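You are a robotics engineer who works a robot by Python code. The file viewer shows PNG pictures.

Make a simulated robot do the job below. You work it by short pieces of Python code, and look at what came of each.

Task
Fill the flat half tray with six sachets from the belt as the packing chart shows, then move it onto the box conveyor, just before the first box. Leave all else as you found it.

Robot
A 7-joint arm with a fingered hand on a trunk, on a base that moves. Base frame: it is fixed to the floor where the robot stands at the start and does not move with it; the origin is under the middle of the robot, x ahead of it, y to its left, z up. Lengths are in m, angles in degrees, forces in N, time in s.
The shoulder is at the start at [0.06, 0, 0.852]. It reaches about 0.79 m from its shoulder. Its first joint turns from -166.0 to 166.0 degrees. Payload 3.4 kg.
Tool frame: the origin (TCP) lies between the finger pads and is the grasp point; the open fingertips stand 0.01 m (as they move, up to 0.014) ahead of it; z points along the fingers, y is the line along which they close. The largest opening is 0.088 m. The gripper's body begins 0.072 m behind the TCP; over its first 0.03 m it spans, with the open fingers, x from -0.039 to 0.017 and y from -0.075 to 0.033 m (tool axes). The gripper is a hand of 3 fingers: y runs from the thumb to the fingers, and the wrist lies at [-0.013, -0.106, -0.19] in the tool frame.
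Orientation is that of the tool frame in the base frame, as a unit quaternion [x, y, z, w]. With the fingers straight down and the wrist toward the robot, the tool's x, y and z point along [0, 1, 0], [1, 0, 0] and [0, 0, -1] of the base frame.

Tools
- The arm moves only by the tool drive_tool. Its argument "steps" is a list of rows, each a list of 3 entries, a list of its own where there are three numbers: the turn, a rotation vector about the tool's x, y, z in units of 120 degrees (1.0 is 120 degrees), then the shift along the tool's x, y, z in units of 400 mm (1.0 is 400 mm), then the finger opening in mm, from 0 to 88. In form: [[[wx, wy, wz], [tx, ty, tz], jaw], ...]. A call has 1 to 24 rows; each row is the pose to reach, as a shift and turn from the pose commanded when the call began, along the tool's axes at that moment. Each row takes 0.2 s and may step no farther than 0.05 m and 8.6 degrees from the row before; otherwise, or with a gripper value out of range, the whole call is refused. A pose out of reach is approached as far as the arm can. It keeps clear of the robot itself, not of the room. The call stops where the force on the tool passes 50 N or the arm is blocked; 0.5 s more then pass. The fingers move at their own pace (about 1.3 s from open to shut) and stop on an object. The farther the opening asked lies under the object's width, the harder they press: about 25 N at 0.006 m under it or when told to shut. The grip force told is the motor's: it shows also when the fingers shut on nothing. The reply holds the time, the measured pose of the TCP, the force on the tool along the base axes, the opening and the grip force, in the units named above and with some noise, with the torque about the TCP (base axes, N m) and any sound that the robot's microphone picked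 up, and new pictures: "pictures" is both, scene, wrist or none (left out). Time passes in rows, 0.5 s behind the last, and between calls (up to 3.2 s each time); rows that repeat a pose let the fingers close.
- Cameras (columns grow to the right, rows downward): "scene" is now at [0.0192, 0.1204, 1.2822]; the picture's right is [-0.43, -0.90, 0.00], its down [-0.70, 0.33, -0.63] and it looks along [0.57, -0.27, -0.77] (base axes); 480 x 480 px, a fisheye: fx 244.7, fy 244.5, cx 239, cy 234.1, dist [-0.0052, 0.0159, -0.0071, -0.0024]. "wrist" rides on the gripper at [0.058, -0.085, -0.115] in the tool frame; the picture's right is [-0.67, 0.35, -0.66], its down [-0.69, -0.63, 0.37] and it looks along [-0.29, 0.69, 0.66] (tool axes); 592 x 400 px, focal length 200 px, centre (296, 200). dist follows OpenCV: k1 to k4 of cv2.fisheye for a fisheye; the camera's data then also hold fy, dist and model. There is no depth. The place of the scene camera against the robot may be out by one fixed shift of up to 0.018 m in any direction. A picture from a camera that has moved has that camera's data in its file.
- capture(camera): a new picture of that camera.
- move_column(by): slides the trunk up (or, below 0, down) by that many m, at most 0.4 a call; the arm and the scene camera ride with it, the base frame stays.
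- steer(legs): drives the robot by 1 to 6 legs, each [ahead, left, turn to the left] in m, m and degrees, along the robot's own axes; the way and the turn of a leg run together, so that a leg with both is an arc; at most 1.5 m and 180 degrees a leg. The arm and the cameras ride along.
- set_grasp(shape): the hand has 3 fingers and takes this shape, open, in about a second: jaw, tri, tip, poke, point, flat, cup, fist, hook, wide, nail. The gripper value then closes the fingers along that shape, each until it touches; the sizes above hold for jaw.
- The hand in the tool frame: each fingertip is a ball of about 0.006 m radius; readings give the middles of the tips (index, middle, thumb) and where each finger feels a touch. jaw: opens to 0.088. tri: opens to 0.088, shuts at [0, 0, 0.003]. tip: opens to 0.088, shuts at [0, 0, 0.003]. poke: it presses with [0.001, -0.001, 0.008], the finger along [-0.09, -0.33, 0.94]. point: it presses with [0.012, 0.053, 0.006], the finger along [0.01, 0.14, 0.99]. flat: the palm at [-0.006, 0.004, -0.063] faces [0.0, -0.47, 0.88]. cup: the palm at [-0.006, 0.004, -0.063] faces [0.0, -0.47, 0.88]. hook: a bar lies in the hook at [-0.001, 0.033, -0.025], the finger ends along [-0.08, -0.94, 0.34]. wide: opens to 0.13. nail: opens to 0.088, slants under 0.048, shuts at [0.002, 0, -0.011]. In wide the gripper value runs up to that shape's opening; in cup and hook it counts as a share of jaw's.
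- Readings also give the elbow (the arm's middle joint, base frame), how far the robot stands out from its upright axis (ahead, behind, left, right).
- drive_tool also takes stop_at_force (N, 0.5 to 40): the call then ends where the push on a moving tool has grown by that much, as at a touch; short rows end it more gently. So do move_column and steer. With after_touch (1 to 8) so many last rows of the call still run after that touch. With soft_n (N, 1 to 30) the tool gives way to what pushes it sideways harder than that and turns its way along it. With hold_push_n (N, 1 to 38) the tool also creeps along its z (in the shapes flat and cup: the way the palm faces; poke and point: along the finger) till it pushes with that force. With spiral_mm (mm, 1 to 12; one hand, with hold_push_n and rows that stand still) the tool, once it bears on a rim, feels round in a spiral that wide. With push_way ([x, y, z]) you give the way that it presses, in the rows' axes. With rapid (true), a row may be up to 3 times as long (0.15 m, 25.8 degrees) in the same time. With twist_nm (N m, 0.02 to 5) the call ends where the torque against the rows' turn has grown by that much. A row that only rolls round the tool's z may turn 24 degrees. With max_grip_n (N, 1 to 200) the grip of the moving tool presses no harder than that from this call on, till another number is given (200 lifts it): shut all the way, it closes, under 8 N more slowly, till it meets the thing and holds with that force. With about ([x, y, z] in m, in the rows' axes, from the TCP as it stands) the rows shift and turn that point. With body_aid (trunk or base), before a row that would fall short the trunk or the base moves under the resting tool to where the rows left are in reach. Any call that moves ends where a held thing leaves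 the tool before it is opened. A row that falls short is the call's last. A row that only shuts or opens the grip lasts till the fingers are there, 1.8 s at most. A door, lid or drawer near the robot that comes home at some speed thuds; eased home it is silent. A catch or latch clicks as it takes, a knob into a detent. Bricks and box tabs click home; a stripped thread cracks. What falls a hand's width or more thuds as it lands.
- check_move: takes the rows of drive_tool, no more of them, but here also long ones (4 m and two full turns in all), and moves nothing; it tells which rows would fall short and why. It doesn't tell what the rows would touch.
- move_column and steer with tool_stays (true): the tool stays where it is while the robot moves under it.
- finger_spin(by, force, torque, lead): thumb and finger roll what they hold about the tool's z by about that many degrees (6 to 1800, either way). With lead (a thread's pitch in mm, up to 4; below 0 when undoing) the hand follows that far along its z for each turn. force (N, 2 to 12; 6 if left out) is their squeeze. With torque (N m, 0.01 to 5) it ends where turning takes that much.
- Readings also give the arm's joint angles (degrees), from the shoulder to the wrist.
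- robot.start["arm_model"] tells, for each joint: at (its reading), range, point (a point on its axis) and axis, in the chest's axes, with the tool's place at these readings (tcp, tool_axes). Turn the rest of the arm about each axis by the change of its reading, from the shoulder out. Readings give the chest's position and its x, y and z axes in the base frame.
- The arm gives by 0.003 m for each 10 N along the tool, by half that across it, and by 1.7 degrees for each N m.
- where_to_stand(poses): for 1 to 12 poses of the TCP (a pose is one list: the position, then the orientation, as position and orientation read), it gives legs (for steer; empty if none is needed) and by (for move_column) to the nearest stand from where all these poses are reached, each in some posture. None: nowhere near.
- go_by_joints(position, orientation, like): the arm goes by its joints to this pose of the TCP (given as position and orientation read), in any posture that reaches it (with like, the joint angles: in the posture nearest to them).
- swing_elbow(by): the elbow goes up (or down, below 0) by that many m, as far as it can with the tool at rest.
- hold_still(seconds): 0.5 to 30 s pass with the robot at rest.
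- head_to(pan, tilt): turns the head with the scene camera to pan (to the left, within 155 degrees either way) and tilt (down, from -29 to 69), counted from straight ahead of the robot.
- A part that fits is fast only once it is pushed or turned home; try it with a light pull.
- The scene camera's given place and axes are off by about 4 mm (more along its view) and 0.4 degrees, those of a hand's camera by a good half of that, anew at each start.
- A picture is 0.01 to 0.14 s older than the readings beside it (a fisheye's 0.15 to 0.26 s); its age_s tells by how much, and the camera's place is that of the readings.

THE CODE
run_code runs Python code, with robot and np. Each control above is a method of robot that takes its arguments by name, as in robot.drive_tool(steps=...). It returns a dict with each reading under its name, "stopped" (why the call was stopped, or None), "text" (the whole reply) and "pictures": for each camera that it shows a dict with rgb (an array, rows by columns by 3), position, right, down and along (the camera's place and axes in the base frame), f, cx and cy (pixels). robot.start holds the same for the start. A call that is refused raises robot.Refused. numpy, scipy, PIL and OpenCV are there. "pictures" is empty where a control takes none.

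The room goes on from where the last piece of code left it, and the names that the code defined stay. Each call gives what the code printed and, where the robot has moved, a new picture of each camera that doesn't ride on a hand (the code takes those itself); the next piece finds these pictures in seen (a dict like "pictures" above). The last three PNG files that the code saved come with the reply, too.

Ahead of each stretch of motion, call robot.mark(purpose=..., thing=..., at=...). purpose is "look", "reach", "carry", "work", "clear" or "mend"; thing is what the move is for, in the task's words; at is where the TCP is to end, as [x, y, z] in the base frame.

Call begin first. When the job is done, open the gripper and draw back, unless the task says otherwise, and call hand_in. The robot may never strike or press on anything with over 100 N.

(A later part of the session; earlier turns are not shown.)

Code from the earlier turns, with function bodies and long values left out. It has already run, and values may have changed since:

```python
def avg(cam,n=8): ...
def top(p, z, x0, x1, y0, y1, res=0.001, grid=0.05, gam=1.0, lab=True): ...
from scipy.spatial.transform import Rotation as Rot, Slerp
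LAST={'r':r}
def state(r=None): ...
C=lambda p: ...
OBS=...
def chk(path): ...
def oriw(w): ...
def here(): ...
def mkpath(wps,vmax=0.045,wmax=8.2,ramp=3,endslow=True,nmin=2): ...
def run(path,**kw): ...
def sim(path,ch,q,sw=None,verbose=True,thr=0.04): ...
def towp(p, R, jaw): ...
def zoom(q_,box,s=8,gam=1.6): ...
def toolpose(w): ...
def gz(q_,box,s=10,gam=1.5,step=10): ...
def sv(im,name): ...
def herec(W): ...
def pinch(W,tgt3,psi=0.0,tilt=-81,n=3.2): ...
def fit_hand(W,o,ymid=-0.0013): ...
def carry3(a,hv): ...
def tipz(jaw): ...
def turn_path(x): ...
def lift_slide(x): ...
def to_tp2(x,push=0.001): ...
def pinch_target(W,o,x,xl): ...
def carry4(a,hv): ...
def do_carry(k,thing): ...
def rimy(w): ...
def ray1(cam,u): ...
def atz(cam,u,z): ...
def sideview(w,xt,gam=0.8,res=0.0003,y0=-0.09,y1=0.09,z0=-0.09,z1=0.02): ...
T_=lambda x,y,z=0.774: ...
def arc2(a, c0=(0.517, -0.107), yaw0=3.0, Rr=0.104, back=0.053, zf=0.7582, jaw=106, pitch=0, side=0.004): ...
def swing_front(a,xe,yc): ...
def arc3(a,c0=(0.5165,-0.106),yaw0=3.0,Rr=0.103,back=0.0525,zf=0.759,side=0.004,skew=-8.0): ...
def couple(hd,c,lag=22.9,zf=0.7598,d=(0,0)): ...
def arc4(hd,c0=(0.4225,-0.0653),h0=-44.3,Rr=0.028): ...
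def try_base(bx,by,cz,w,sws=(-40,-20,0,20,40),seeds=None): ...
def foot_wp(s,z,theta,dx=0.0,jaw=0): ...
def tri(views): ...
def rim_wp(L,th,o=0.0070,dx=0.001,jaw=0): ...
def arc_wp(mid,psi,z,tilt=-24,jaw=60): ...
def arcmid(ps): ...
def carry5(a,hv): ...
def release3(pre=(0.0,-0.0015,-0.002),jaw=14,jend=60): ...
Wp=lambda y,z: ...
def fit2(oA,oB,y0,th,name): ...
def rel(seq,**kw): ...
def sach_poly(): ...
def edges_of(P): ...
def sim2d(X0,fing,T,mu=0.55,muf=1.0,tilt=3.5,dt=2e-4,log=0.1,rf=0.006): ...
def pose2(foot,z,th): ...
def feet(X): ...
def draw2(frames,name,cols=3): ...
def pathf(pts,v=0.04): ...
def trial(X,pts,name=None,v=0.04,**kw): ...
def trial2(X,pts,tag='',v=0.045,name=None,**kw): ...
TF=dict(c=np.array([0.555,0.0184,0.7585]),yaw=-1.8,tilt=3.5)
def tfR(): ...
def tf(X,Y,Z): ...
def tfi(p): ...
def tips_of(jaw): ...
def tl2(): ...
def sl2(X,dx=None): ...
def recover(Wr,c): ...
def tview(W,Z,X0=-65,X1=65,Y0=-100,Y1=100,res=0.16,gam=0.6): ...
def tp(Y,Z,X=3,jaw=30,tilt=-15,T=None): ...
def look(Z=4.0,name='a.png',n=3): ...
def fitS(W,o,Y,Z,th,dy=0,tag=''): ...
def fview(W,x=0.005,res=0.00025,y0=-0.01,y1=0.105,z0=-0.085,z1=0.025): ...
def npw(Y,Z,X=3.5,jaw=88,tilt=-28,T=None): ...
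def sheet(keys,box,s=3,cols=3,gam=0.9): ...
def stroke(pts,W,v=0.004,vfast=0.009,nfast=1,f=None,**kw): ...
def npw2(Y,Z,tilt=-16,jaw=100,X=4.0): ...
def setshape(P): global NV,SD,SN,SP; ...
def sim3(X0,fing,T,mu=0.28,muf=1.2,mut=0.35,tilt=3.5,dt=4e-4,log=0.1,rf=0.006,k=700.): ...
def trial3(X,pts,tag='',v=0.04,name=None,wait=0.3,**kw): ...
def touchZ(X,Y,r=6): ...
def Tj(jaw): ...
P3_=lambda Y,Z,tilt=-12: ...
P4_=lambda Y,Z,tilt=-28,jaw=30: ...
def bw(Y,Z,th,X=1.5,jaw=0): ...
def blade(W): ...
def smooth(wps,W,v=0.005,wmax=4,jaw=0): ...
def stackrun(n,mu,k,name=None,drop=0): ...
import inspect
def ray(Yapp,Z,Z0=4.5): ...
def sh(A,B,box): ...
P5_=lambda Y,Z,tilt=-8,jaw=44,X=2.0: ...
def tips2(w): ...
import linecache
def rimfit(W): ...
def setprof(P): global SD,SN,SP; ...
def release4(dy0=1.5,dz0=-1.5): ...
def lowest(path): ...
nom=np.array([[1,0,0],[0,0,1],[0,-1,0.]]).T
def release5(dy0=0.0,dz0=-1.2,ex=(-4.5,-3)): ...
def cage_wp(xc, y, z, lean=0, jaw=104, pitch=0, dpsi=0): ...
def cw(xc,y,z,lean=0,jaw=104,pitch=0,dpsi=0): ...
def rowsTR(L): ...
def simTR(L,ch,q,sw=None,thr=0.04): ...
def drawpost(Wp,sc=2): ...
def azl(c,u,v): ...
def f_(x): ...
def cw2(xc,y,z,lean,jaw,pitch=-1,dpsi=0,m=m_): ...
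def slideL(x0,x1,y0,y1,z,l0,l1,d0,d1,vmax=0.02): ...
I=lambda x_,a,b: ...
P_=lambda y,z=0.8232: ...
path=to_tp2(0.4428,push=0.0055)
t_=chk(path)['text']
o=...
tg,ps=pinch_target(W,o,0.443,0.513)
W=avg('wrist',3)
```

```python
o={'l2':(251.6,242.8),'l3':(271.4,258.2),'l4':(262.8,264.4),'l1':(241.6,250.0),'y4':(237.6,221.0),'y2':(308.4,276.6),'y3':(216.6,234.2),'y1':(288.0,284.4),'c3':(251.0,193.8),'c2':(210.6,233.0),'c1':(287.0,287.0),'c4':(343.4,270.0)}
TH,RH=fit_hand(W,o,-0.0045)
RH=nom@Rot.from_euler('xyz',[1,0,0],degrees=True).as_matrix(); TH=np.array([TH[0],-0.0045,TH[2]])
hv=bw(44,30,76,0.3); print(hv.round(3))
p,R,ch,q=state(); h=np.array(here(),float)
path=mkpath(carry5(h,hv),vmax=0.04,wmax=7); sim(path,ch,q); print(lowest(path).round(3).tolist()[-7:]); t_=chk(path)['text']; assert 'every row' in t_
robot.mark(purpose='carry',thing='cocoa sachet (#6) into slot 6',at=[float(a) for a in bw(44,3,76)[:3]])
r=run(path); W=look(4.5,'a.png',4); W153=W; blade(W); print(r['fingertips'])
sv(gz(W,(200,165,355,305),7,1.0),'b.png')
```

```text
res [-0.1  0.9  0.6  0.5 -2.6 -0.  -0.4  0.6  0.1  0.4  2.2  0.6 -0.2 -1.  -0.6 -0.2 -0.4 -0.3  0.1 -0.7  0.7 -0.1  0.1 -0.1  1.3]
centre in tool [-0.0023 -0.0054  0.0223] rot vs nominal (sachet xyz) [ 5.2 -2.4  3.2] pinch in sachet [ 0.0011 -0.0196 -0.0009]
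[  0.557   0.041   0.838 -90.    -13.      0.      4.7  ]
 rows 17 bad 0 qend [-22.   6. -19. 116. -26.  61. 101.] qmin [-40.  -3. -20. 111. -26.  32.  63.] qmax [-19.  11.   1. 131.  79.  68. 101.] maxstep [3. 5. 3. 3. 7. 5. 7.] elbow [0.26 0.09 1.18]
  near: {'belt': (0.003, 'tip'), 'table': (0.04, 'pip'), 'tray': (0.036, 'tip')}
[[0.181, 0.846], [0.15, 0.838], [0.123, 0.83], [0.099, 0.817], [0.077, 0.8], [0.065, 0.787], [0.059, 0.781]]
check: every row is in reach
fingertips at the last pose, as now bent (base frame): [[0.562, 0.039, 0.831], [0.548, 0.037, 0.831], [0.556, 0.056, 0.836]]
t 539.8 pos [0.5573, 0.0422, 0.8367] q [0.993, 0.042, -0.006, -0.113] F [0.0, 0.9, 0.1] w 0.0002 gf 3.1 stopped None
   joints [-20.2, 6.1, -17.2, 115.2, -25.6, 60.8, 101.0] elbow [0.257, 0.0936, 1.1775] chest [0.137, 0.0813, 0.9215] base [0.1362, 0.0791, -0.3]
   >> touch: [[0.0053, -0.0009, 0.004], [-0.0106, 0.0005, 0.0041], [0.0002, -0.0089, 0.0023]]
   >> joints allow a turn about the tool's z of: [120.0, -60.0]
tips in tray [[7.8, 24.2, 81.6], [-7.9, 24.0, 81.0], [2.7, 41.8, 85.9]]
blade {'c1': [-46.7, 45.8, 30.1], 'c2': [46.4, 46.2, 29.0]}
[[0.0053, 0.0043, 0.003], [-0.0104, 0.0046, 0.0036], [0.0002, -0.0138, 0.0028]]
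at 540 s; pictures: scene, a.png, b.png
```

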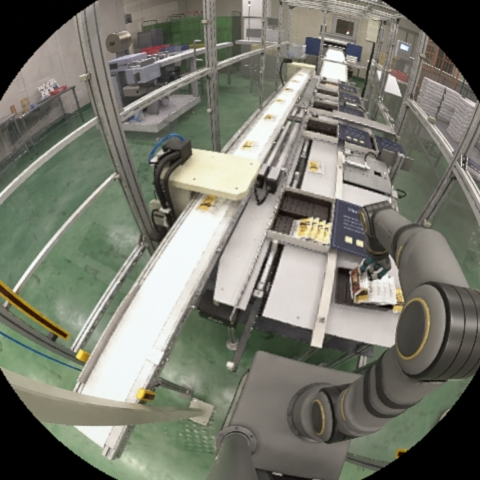

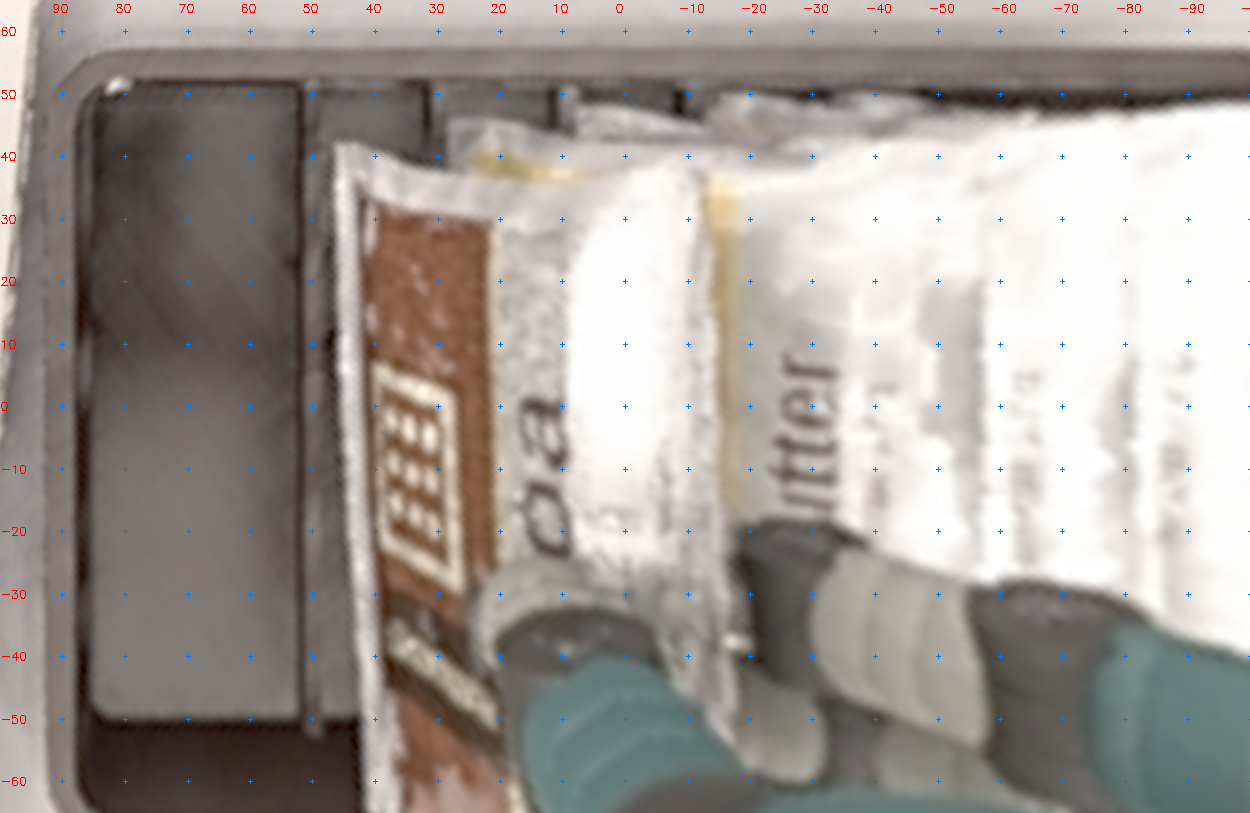

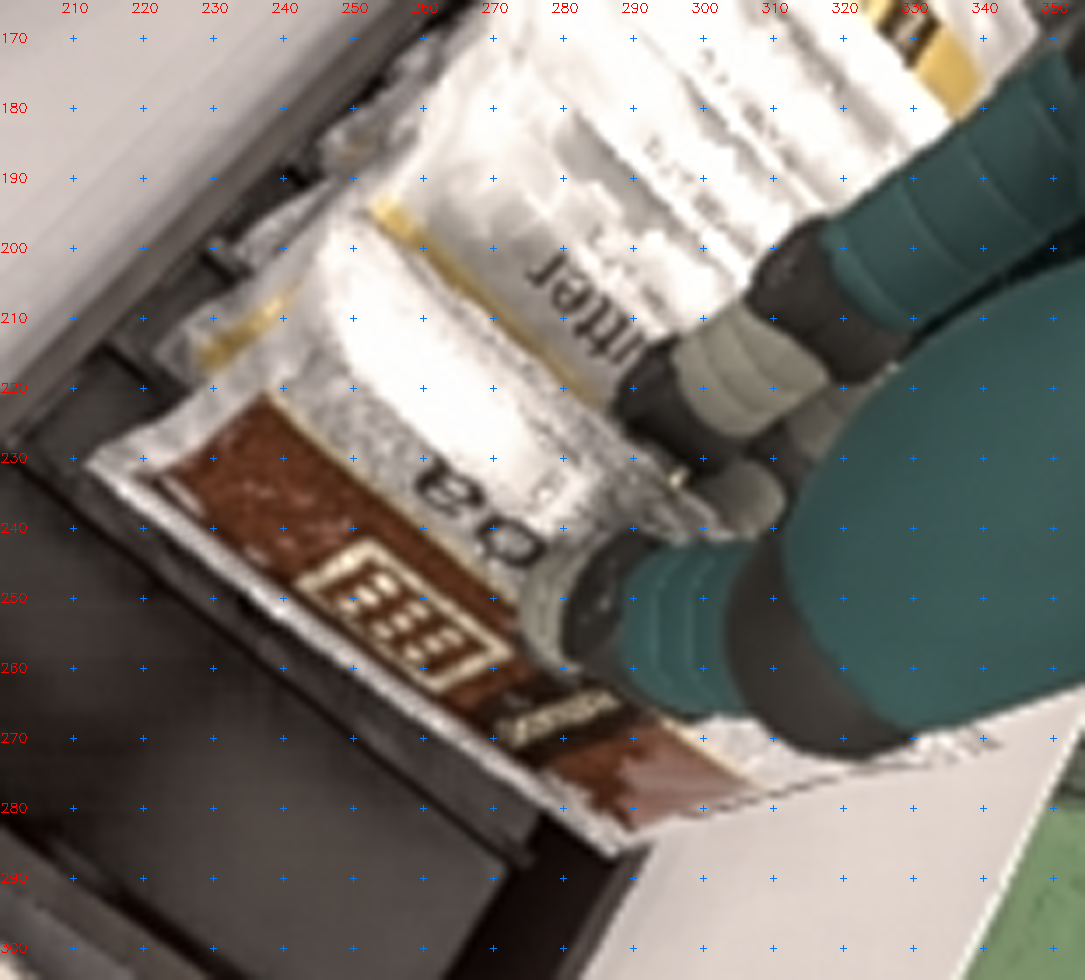

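```python
o={'l2':(251.8,241.6),'l3':(271.8,257.6),'l4':(262.4,263.4),'l1':(241.8,248.4),'y4':(238.0,220.0),'y2':(307.6,276.6),'y3':(218.6,232.4),'y1':(288.8,283.4),'c3':(251.4,193.2),'c2':(211.6,231.0),'c1':(287.6,287.0),'c4':(342.4,270.8)}
TH,RH=fit_hand(W,o,-0.0047); blade(W)
path=smooth([bw(43.5,23,76,0.2),bw(43.5,10,76,0.2),bw(43.5,3.6,76,0.2)],W,v=0.006); print(len(path),path[-1].round(3))
```

```text
res [-0.1  1.   0.1  0.3 -1.9 -0.1 -0.   0.8  0.1  0.3  2.6  0.7 -0.8 -0.9 -1.2  0.2 -0.7 -0.3  0.7 -0.5  0.3 -0.7  0.6  0.   2.1]
centre in tool [-0.0023 -0.0046  0.0228] rot vs nominal (sachet xyz) [ 3.9 -1.3  3.5] pinch in sachet [ 0.001  -0.0199 -0.0005]
blade {'c1': [-48.8, 46.0, 32.8], 'c2': [44.1, 49.9, 26.7]}
7 [  0.556   0.041   0.811 -72.494 -10.632   0.    -14.43 ]
at 540 s; pictures: none, as the robot has not moved
```

```python
r=run(path); W=look(4.5,'a.png',4); W154=W; blade(W); print(r['fingertips'])
```

```text
t 542.4 pos [0.5572, 0.0404, 0.8119] q [0.995, 0.028, 0.025, -0.092] F [-0.2, -0.3, 0.0] w 0.0002 gf 4.2 stopped None
   joints [-21.3, 7.2, -17.0, 120.2, -30.6, 54.7, 110.5] elbow [0.2618, 0.0927, 1.1735] chest [0.137, 0.0813, 0.9215] base [0.1362, 0.0791, -0.3]
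   >> touch: [[0.0041, 0.0004, 0.0045], [-0.0105, 0.0009, 0.0043], [0.0001, -0.0094, 0.0029]]
   >> joints allow a turn about the tool's z of: [130.0, -60.0]
tips in tray [[7.2, 21.8, 55.5], [-6.8, 21.5, 54.8], [4.1, 39.2, 59.6]]
blade {'c1': [-44.2, 42.4, 3.4], 'c2': [49.0, 43.2, 2.5]}
[[0.0036, 0.004, 0.0039], [-0.0104, 0.0046, 0.0036], [0.0002, -0.0138, 0.0028]]
at 543 s; pictures: scene, a.png
```

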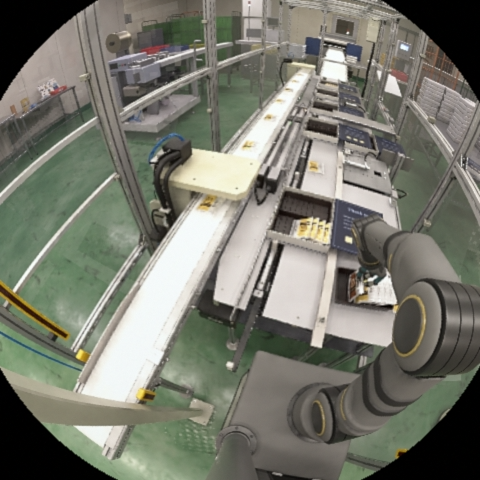

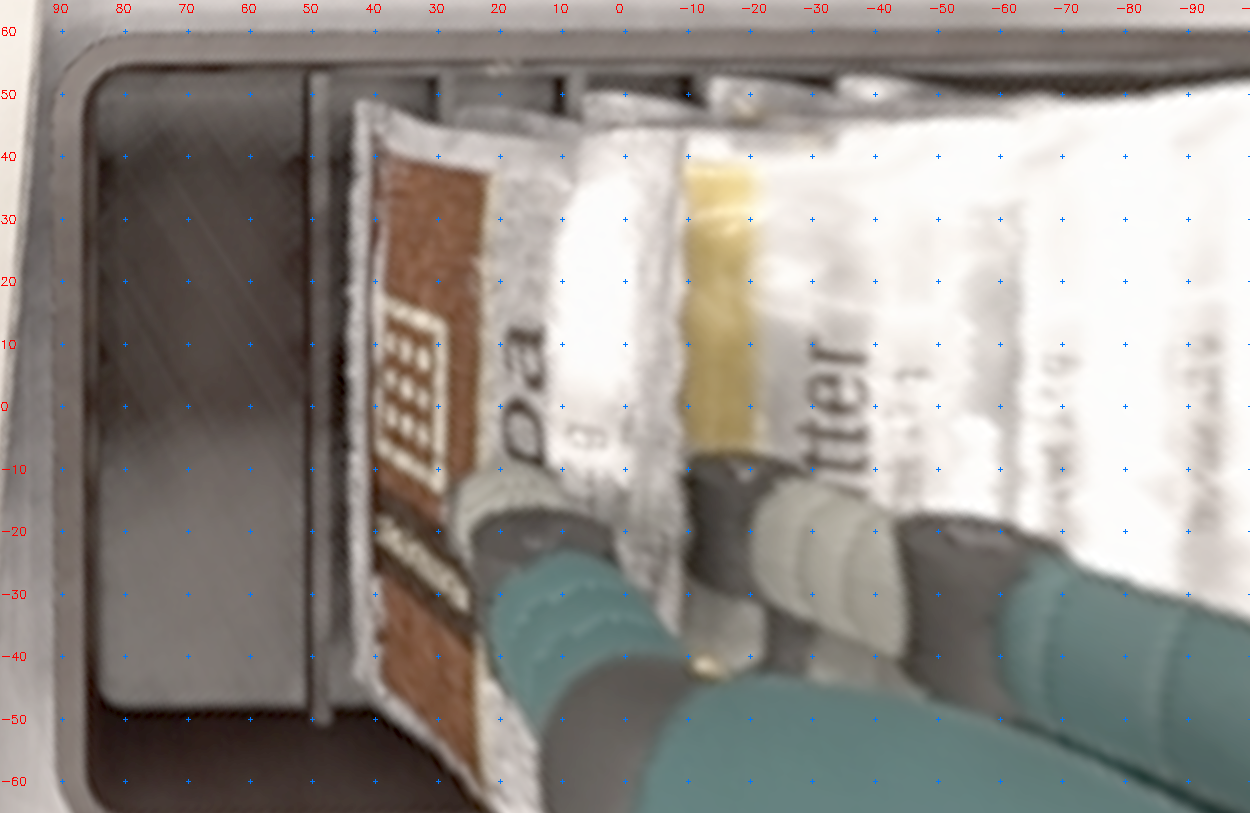

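```python
r=release5(dy0=0.5,dz0=-1.0,ex=(-2.5,-3)); W=look(4.5,'a.png',5); W155=W
sv(gz(W,(150,100,400,340),5,1.0),'b.png')
```

```text
t 546.8 pos [0.5556, 0.0351, 0.8631] q [0.995, 0.028, 0.025, -0.092] F [0.3, 0.1, -0.8] w 0.0333 gf 0.0 stopped None
   joints [-20.8, 1.7, -16.9, 115.9, -29.6, 63.1, 105.3] elbow [0.2396, 0.086, 1.1783] chest [0.137, 0.0813, 0.9215] base [0.1362, 0.0791, -0.3]
   >> joints allow a turn about the tool's z of: [120.0, -280.0]
tips in tray [[6.6, -2.0, 106.5], [-8.8, -1.7, 105.0], [2.1, 42.6, 113.3]]
at 547 s; pictures: scene, a.png, b.png
```

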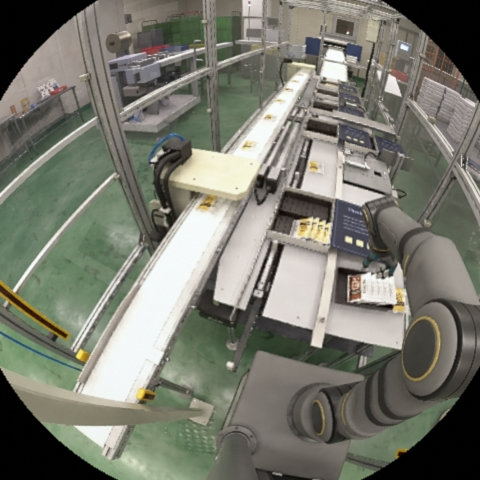

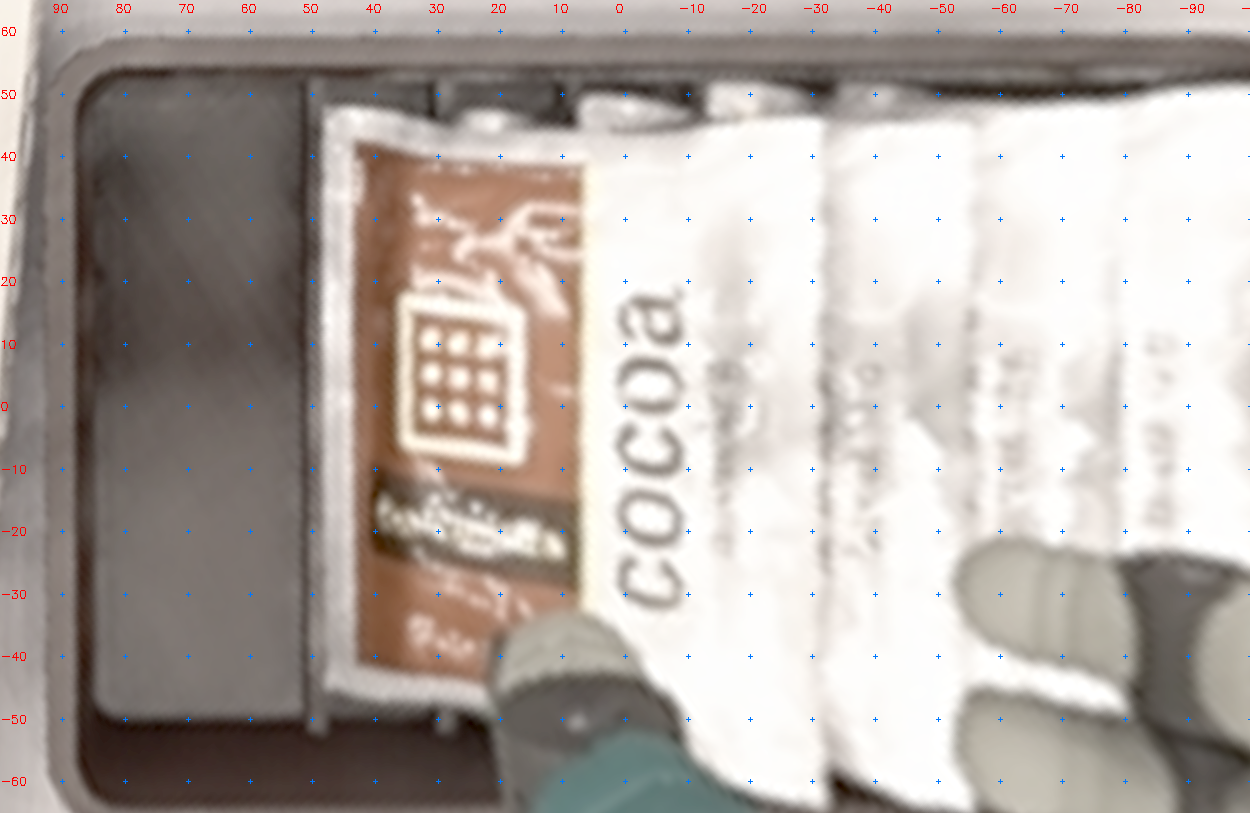

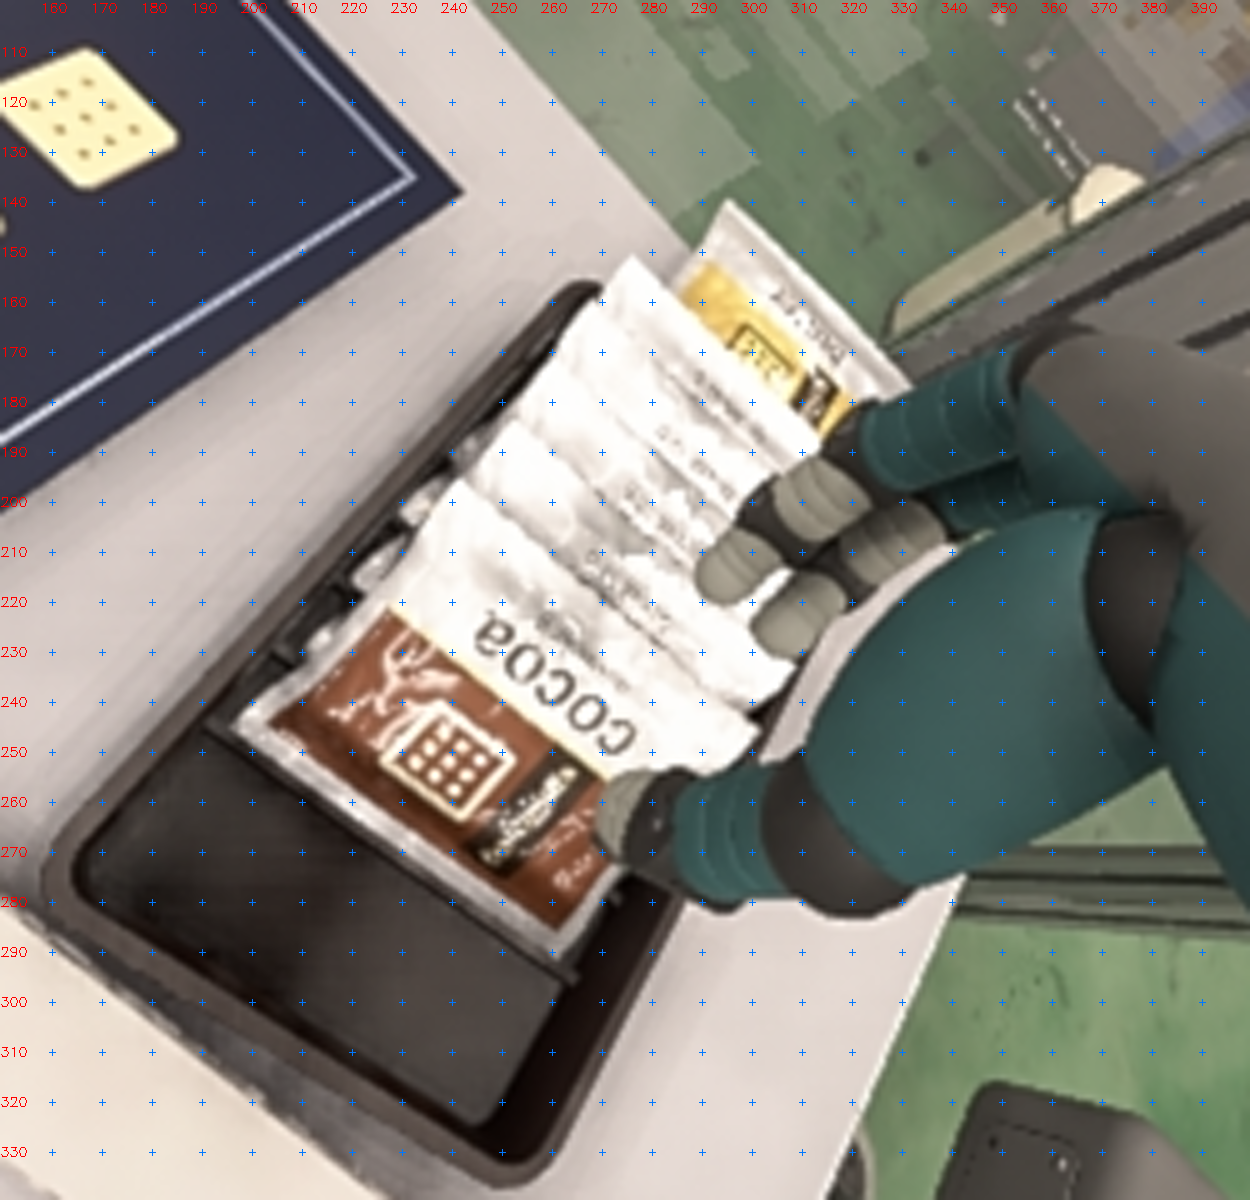

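```python
sv(tview(W,24,X0=-75,X1=75,Y0=30,Y1=130,res=0.14,gam=0.7),'a.png')
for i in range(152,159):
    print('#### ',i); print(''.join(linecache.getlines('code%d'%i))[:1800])
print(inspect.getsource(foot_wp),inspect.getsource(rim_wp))
```

```text
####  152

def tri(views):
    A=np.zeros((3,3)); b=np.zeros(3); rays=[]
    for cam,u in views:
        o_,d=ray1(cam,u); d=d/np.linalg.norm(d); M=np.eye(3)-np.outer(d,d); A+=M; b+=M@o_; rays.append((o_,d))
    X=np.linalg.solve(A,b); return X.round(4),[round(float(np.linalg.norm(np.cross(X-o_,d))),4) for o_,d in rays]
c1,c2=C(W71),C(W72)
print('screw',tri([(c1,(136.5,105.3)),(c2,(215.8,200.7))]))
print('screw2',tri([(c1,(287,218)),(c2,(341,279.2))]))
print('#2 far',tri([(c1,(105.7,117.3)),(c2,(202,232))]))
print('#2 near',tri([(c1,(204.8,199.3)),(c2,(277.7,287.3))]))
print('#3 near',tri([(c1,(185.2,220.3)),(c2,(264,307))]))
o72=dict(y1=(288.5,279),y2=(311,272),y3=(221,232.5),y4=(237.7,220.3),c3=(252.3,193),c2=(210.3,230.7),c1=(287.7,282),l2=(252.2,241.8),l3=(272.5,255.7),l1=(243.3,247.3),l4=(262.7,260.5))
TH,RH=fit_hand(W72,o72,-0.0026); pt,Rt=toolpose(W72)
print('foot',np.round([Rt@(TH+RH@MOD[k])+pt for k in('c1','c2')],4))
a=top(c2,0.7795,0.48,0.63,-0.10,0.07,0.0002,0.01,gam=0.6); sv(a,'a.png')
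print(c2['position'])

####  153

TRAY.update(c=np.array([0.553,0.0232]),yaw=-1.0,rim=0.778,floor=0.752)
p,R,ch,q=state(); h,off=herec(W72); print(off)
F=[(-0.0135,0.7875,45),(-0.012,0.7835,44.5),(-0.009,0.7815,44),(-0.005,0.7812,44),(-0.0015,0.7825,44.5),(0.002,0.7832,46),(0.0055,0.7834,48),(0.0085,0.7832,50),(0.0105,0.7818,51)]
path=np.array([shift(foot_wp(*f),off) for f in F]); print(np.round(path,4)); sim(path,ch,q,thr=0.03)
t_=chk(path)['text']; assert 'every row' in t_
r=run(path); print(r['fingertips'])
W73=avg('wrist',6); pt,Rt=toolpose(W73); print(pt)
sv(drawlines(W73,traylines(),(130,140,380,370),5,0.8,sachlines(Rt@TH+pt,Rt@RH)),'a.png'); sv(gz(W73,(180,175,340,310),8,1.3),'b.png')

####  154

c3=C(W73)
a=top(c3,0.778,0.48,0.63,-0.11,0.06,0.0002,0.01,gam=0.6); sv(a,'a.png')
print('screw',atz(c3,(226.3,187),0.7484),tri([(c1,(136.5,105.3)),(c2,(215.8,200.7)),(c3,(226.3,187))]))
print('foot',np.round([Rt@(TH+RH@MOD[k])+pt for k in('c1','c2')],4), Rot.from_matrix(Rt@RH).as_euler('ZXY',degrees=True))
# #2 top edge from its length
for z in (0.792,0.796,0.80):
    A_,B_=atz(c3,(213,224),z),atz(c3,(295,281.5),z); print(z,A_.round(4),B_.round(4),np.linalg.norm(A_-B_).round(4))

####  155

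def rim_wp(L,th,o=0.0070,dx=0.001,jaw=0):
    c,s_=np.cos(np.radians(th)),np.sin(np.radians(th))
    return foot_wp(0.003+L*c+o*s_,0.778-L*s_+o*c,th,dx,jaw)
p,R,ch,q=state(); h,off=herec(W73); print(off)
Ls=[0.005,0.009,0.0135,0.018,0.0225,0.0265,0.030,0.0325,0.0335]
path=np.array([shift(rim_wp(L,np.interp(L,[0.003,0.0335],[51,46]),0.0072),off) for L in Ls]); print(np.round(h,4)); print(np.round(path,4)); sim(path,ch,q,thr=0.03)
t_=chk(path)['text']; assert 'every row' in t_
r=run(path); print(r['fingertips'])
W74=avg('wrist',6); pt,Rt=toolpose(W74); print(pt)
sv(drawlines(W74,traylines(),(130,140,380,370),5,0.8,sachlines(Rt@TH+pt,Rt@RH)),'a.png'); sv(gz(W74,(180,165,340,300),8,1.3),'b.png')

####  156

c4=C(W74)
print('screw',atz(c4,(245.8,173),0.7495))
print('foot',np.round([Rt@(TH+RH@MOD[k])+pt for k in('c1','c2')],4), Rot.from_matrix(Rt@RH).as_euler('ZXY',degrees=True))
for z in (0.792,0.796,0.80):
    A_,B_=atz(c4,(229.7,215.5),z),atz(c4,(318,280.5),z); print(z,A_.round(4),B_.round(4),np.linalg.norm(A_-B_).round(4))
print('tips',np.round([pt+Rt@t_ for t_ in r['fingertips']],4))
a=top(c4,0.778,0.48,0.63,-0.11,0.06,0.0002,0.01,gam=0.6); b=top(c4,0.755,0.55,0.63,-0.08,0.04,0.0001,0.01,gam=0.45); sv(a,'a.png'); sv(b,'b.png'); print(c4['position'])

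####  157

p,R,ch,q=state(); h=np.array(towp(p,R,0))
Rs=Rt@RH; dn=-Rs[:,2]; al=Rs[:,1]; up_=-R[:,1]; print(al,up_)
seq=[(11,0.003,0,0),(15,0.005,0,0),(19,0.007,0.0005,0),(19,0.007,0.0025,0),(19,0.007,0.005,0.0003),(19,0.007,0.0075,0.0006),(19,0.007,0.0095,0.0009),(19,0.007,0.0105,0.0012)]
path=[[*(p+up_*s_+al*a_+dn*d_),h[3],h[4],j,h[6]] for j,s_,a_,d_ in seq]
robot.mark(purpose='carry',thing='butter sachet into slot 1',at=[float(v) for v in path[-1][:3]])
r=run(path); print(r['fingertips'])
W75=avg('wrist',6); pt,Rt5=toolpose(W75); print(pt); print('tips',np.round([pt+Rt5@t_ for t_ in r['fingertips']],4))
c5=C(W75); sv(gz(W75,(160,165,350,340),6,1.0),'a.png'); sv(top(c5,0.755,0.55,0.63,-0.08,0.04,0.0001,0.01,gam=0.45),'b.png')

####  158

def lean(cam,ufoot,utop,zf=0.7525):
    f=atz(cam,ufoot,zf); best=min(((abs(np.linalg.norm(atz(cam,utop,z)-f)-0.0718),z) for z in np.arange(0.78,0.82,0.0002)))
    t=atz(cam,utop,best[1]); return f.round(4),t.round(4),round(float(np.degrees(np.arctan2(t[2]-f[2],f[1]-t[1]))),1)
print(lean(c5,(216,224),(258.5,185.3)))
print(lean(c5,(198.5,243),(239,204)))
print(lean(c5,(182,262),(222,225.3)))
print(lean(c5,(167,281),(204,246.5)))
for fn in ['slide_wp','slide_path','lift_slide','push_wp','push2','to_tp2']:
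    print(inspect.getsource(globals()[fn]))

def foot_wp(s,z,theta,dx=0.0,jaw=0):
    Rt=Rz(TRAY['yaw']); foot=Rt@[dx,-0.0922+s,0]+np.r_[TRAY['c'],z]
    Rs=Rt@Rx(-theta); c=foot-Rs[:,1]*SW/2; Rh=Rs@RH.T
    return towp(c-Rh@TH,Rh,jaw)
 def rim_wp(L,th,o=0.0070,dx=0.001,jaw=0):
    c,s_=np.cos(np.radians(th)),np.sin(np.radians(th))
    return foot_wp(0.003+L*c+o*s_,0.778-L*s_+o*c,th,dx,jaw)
at 547 s; pictures: a.png
```

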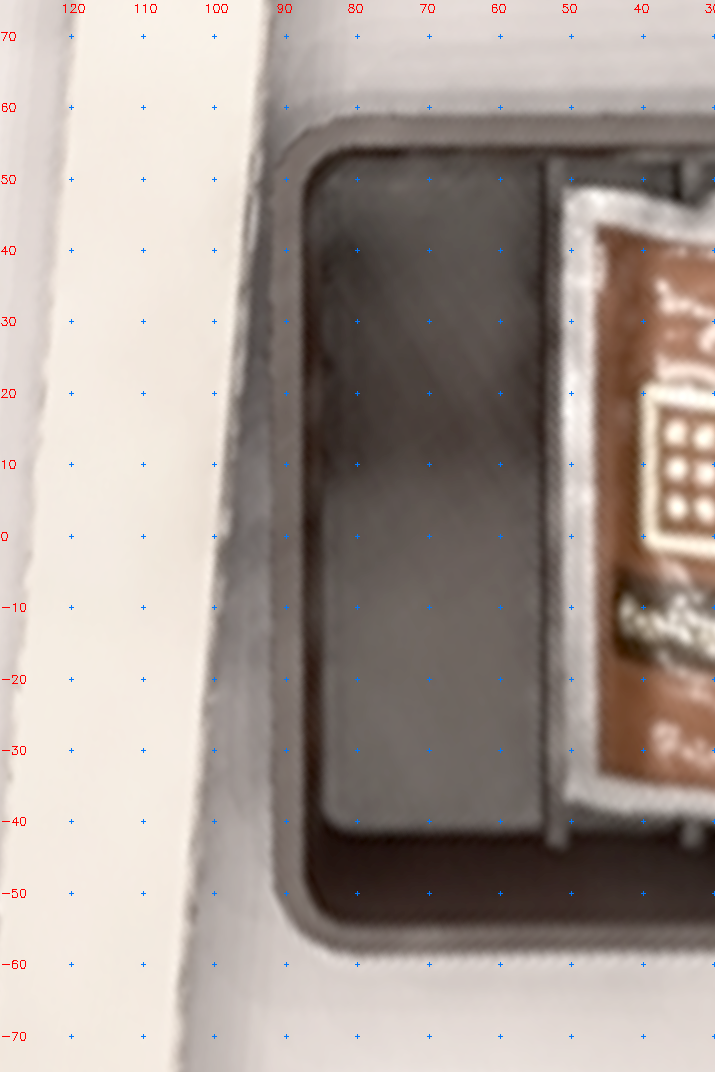

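```python
p,R,ch,q=state(); h,off=herec(W); print(off)
T34=np.array(LAST['r']['fingertips']); print(T34)
def fw(P,tilt,jaw=34,T=T34,psi=0.):
    w=np.array([0,0,0,-90,tilt,jaw,psi],float); w[:3]=np.array(P)+off-oriw(w)@(0.5*(T[0]+T[1])); return w
s0=tf(-18,74,19.5); h=np.array(towp(p,R,34),float)
a=mkpath([h,fw(tf(-14,58,66),-17,psi=2),fw(tf(-18,72,36),-20,psi=2),fw(s0,-20,psi=2)],vmax=0.018,wmax=4,ramp=2)
b=[fw(s0+[0,dy,0],-20,psi=2-2*dy/0.017) for dy in (0.003,0.006,0.009,0.012,0.0145,0.0165,0.0172)]
path=np.vstack([a,b]); sim(path,ch,q); print(len(path))
for w in path: print([tfi(w[:3]-off+oriw(w)@t_).round(0).tolist() for t_ in (0.5*(T34[0]+T34[1]),T34[2],np.array([0,0.052,-0.03]))])
```

```text
[-0.0007 -0.     -0.0016]
[[ 0.0053  0.0225  0.0025]
 [-0.0102  0.0228  0.0031]
 [-0.0001 -0.0224  0.0036]]
 rows 15 bad 0 qend [-25.  10. -12. 122. -18.  54. 114.] qmin [-25.   1. -17. 116. -30.  53. 105.] qmax [-21.  10. -12. 123. -18.  64. 114.] maxstep [1. 2. 1. 2. 2. 3. 1.] elbow [0.27 0.11 1.17]
  near: {'table': (0.013, 'tip'), 'rail': (0.004, 'tip'), 'tray': (-0.006, 'tip')}
15
[[-3.0, 6.0, 103.0], [1.0, 51.0, 111.0], [-3.0, -29.0, 130.0]]
[[-6.0, 22.0, 96.0], [-2.0, 66.0, 105.0], [-6.0, -13.0, 122.0]]
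[[-9.0, 37.0, 87.0], [-5.0, 81.0, 97.0], [-9.0, 1.0, 111.0]]
[[-12.0, 50.0, 75.0], [-8.0, 94.0, 86.0], [-11.0, 13.0, 98.0]]
[[-15.0, 61.0, 61.0], [-11.0, 104.0, 74.0], [-14.0, 23.0, 83.0]]
[[-17.0, 69.0, 45.0], [-13.0, 112.0, 59.0], [-17.0, 31.0, 66.0]]
[[-18.0, 73.0, 28.0], [-14.0, 116.0, 43.0], [-17.0, 34.0, 49.0]]
[[-18.0, 74.0, 19.0], [-14.0, 116.0, 34.0], [-17.0, 35.0, 40.0]]
[[-18.0, 77.0, 19.0], [-13.0, 119.0, 34.0], [-17.0, 38.0, 40.0]]
[[-18.0, 80.0, 19.0], [-13.0, 122.0, 34.0], [-17.0, 41.0, 40.0]]
[[-17.0, 83.0, 19.0], [-12.0, 125.0, 34.0], [-17.0, 44.0, 40.0]]
[[-17.0, 86.0, 19.0], [-12.0, 128.0, 34.0], [-17.0, 47.0, 40.0]]
[[-17.0, 88.0, 19.0], [-11.0, 131.0, 34.0], [-17.0, 50.0, 40.0]]
[[-17.0, 90.0, 19.0], [-11.0, 133.0, 34.0], [-17.0, 52.0, 40.0]]
[[-17.0, 91.0, 19.0], [-11.0, 133.0, 34.0], [-17.0, 52.0, 40.0]]
at 547 s; pictures: none, as the robot has not moved
```

```python
robot.mark(purpose='mend',thing='half tray, square against the rail',at=[float(a_) for a_ in b[-1][:3]])
r=run(a); W=avg('wrist',3); W156=W; pt,Rt=toolpose(W); print([tfi(pt+Rt@t_).round(1).tolist() for t_ in r['fingertips']])
sv(tview(W,24,X0=-75,X1=75,Y0=0,Y1=140,res=0.16,gam=0.7),'a.png')
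```

```text
t 549.3 pos [0.5343, 0.1071, 0.7798] q [0.985, 0.016, -0.003, -0.172] F [0.3, 0.0, -0.7] w 0.0333 gf 0.0 stopped None
   joints [-23.2, 8.9, -12.9, 122.6, -19.0, 52.8, 110.4] elbow [0.27, 0.1038, 1.1736] chest [0.137, 0.0814, 0.9215] base [0.1362, 0.0791, -0.3]
   >> joints allow a turn about the tool's z of: [130.0, -50.0]
[[-11.6, 71.6, 19.5], [-27.1, 72.3, 18.9], [-14.8, 114.4, 33.7]]
at 549 s; pictures: scene, a.png
```

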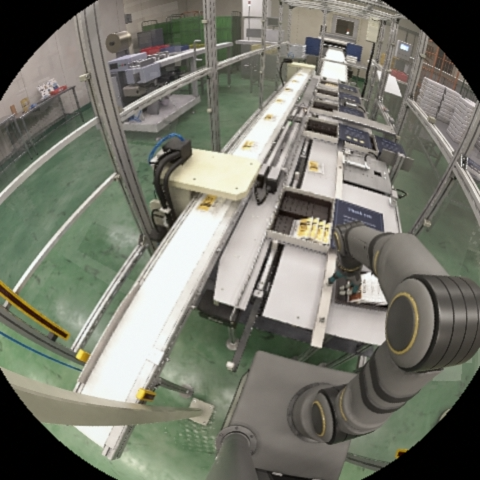

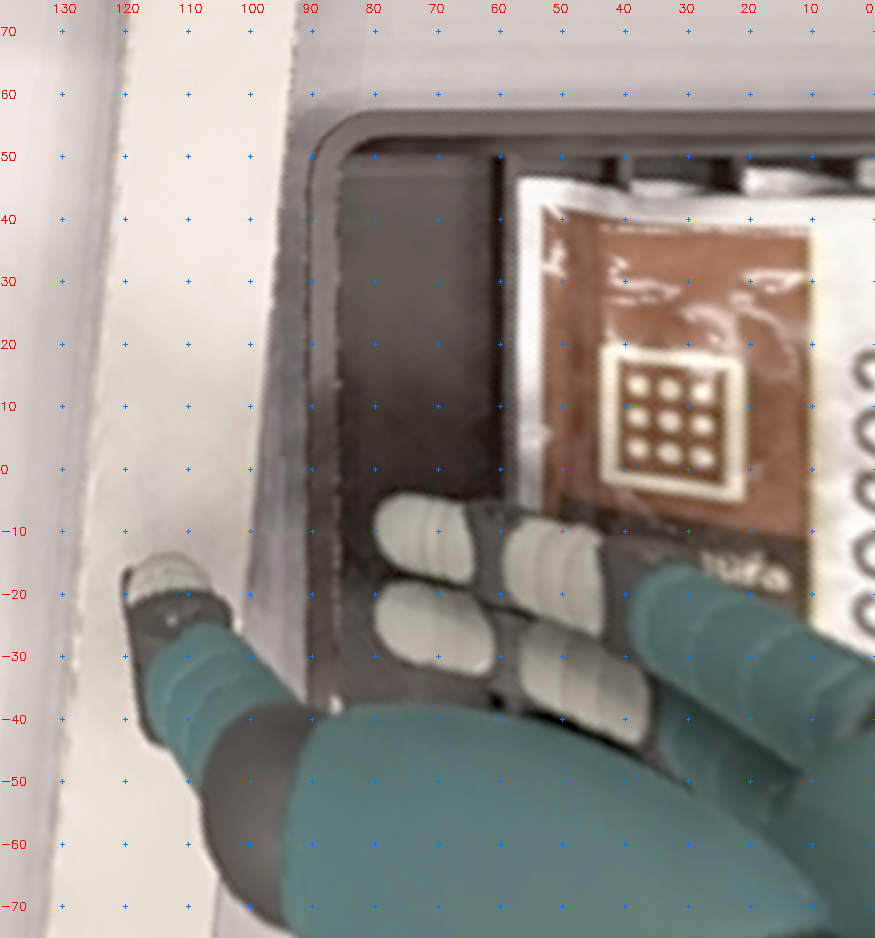

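```python
p,R,ch,q=state(); h=np.array(towp(p,R,34),float)
path=[h+[0,dy,0,0,0,0,0] for dy in (0.003,0.006,0.0085,0.011,0.0135,0.0155,0.017,0.0176)]
r=run(path); W=avg('wrist',3); W157=W; pt,Rt=toolpose(W); print([tfi(pt+Rt@t_).round(1).tolist() for t_ in r['fingertips']])
sv(top(C(W),0.776,0.47,0.63,-0.12,0.16,0.00022,0.01,gam=0.7),'a.png')
```

```text
t 551.4 pos [0.5343, 0.1238, 0.7792] q [0.985, 0.016, -0.004, -0.171] F [0.4, -0.9, 0.6] w 0.0335 gf 0.0 stopped None
   joints [-24.9, 9.7, -11.6, 121.7, -18.7, 53.7, 113.1] elbow [0.2707, 0.1058, 1.1721] chest [0.137, 0.0814, 0.9215] base [0.1362, 0.0791, -0.3]
   >> joints allow a turn about the tool's z of: [130.0, -60.0]
[[-10.0, 89.5, 16.8], [-25.5, 90.2, 16.1], [-13.3, 132.3, 31.0]]
at 552 s; pictures: scene, a.png
```

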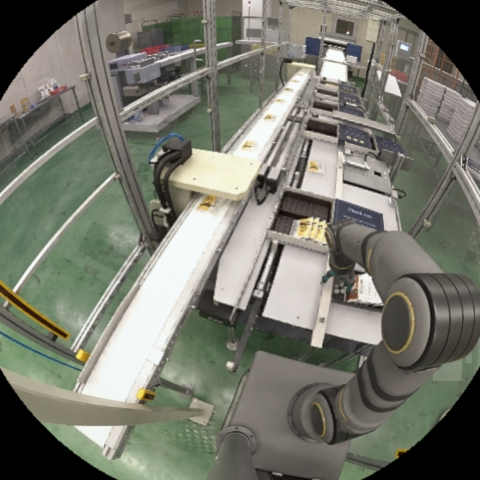

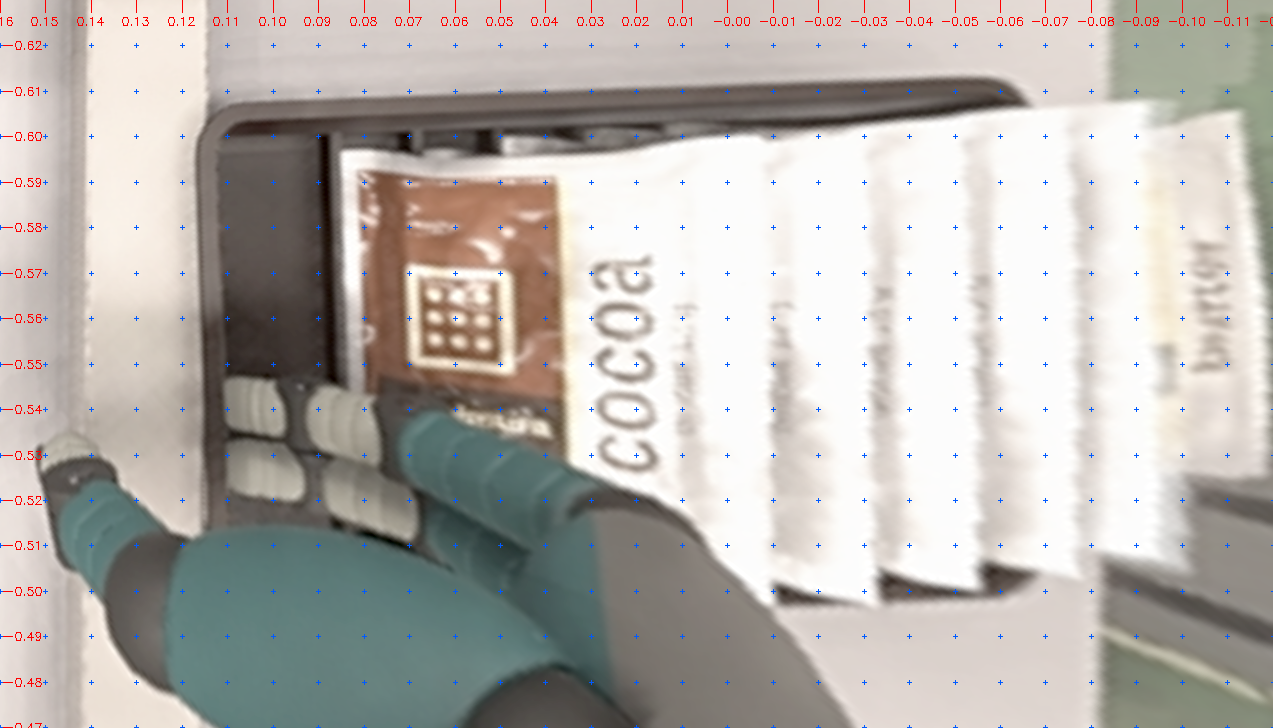

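```python
p,R,ch,q=state(); h=np.array(towp(p,R,34),float)
path=[h+[0,dy,0,0,0,0,0] for dy in (0.0012,0.0022,0.003)]
r=run(path); W=avg('wrist',3); W158=W; pt,Rt=toolpose(W); print([tfi(pt+Rt@t_).round(1).tolist() for t_ in r['fingertips']])
sv(top(C(W),0.776,0.47,0.63,-0.12,0.16,0.00022,0.01,gam=0.7),'a.png')
```

```text
t 555.6 pos [0.5338, 0.1254, 0.7803] q [0.985, 0.016, -0.004, -0.171] F [0.2, 0.4, 0.4] w 0.0335 gf 0.0 stopped None
   joints [-25.0, 9.8, -11.4, 121.5, -18.6, 54.0, 113.3] elbow [0.2707, 0.1058, 1.1721] chest [0.137, 0.0814, 0.9215] base [0.1362, 0.0791, -0.3]
   >> joints allow a turn about the tool's z of: [130.0, -60.0]
[[-8.7, 91.9, 18.8], [-24.2, 92.6, 18.2], [-12.0, 134.8, 33.0]]
at 556 s; pictures: scene, a.png
```

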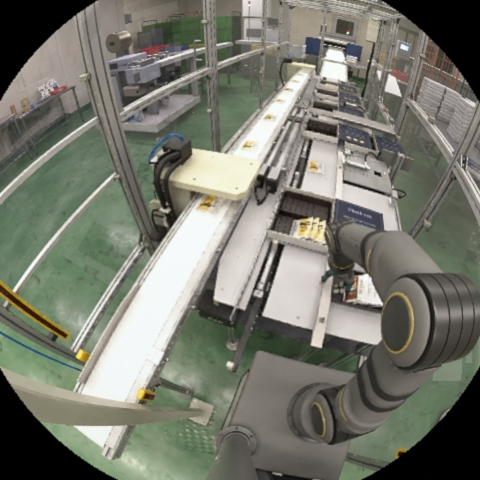

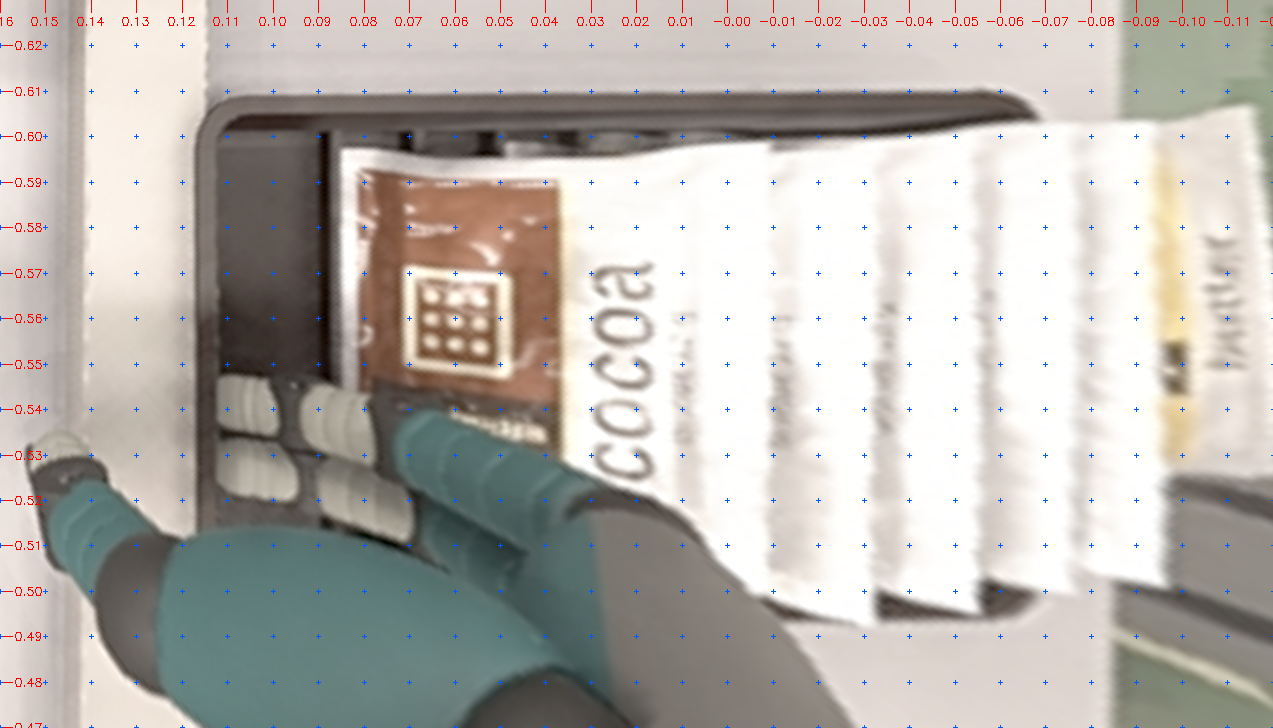

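```python
TF.update(c=np.array([0.5515,0.0248,0.752]),yaw=0.4)
OBS['tray']=(np.array([0.494,-0.068,0.7]),np.array([0.609,0.117,0.778])); OBS['stack']=(np.array([0.503,-0.073,0.7]),np.array([0.60,0.04,0.795]))
p,R,ch,q=state(); h=np.array(towp(p,R,34),float); hh,off=herec(W); print(off); off=np.zeros(3)
wps=[h,h+[0,-0.004,0.002,0,0,0,0],h+[0.001,-0.009,0.03,0,0,0,0],fw([0.548,0.02,0.84],-22),fw([0.56,-0.11,0.835],-27,psi=2),fw([0.562,-0.168,0.80],-31,psi=3),fw([0.562,-0.177,0.768],-33,psi=3)]
path=mkpath(wps,vmax=0.032,wmax=6); qe=sim(path,ch,q,thr=0.06)
P2=[fw([0.562,y,z],t_,psi=3) for y,z,t_ in ((-0.176,0.755,-35),(-0.170,0.744,-38),(-0.158,0.741,-42),(-0.142,0.742,-45),(-0.141,0.757,-45),(-0.122,0.762,-45),(-0.118,0.772,-45))]
sim(P2,ch,qe,thr=0.06)
sv(zoom(seen['scene'],(330,150,480,400),4,1.0),'a.png')
```

```text
[-0.0003 -0.0008 -0.0004]
 rows 14 bad 0 qend [ 17.  30. -23.  93.  10.  56.  44.] qmin [-25.   3. -26.  93. -19.  54.  44.] qmax [ 17.  30. -11. 122.  10.  63. 113.] maxstep [5. 5. 3. 4. 4. 3. 8.] elbow [0.35 0.02 1.13]
  near: {'table': (0.02, 'tip'), 'rail': (0.009, 'tip'), 'fpost': (0.03, 'wrist'), 'fence': (0.055, 'palm'), 'tray': (-0.006, 'tip'), 'stack': (0.022, 'pip')}
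 rows 7 bad 0 qend [ 19.  29. -19.  95.  17.  64.  42.] qmin [ 17.  29. -23.  91.  10.  56.  39.] qmax [ 23.  35. -18.  95.  19.  64.  44.] maxstep [2. 3. 1. 3. 2. 3. 2.] elbow [0.34 0.02 1.13]
  near: {'table': (0.001, 'tip'), 'fpost': (0.014, 'wrist'), 'fence': (0.04, 'wrist'), 'tray': (0.02, 'thumb'), 'stack': (0.009, 'thumb')}
at 556 s; pictures: a.png
```

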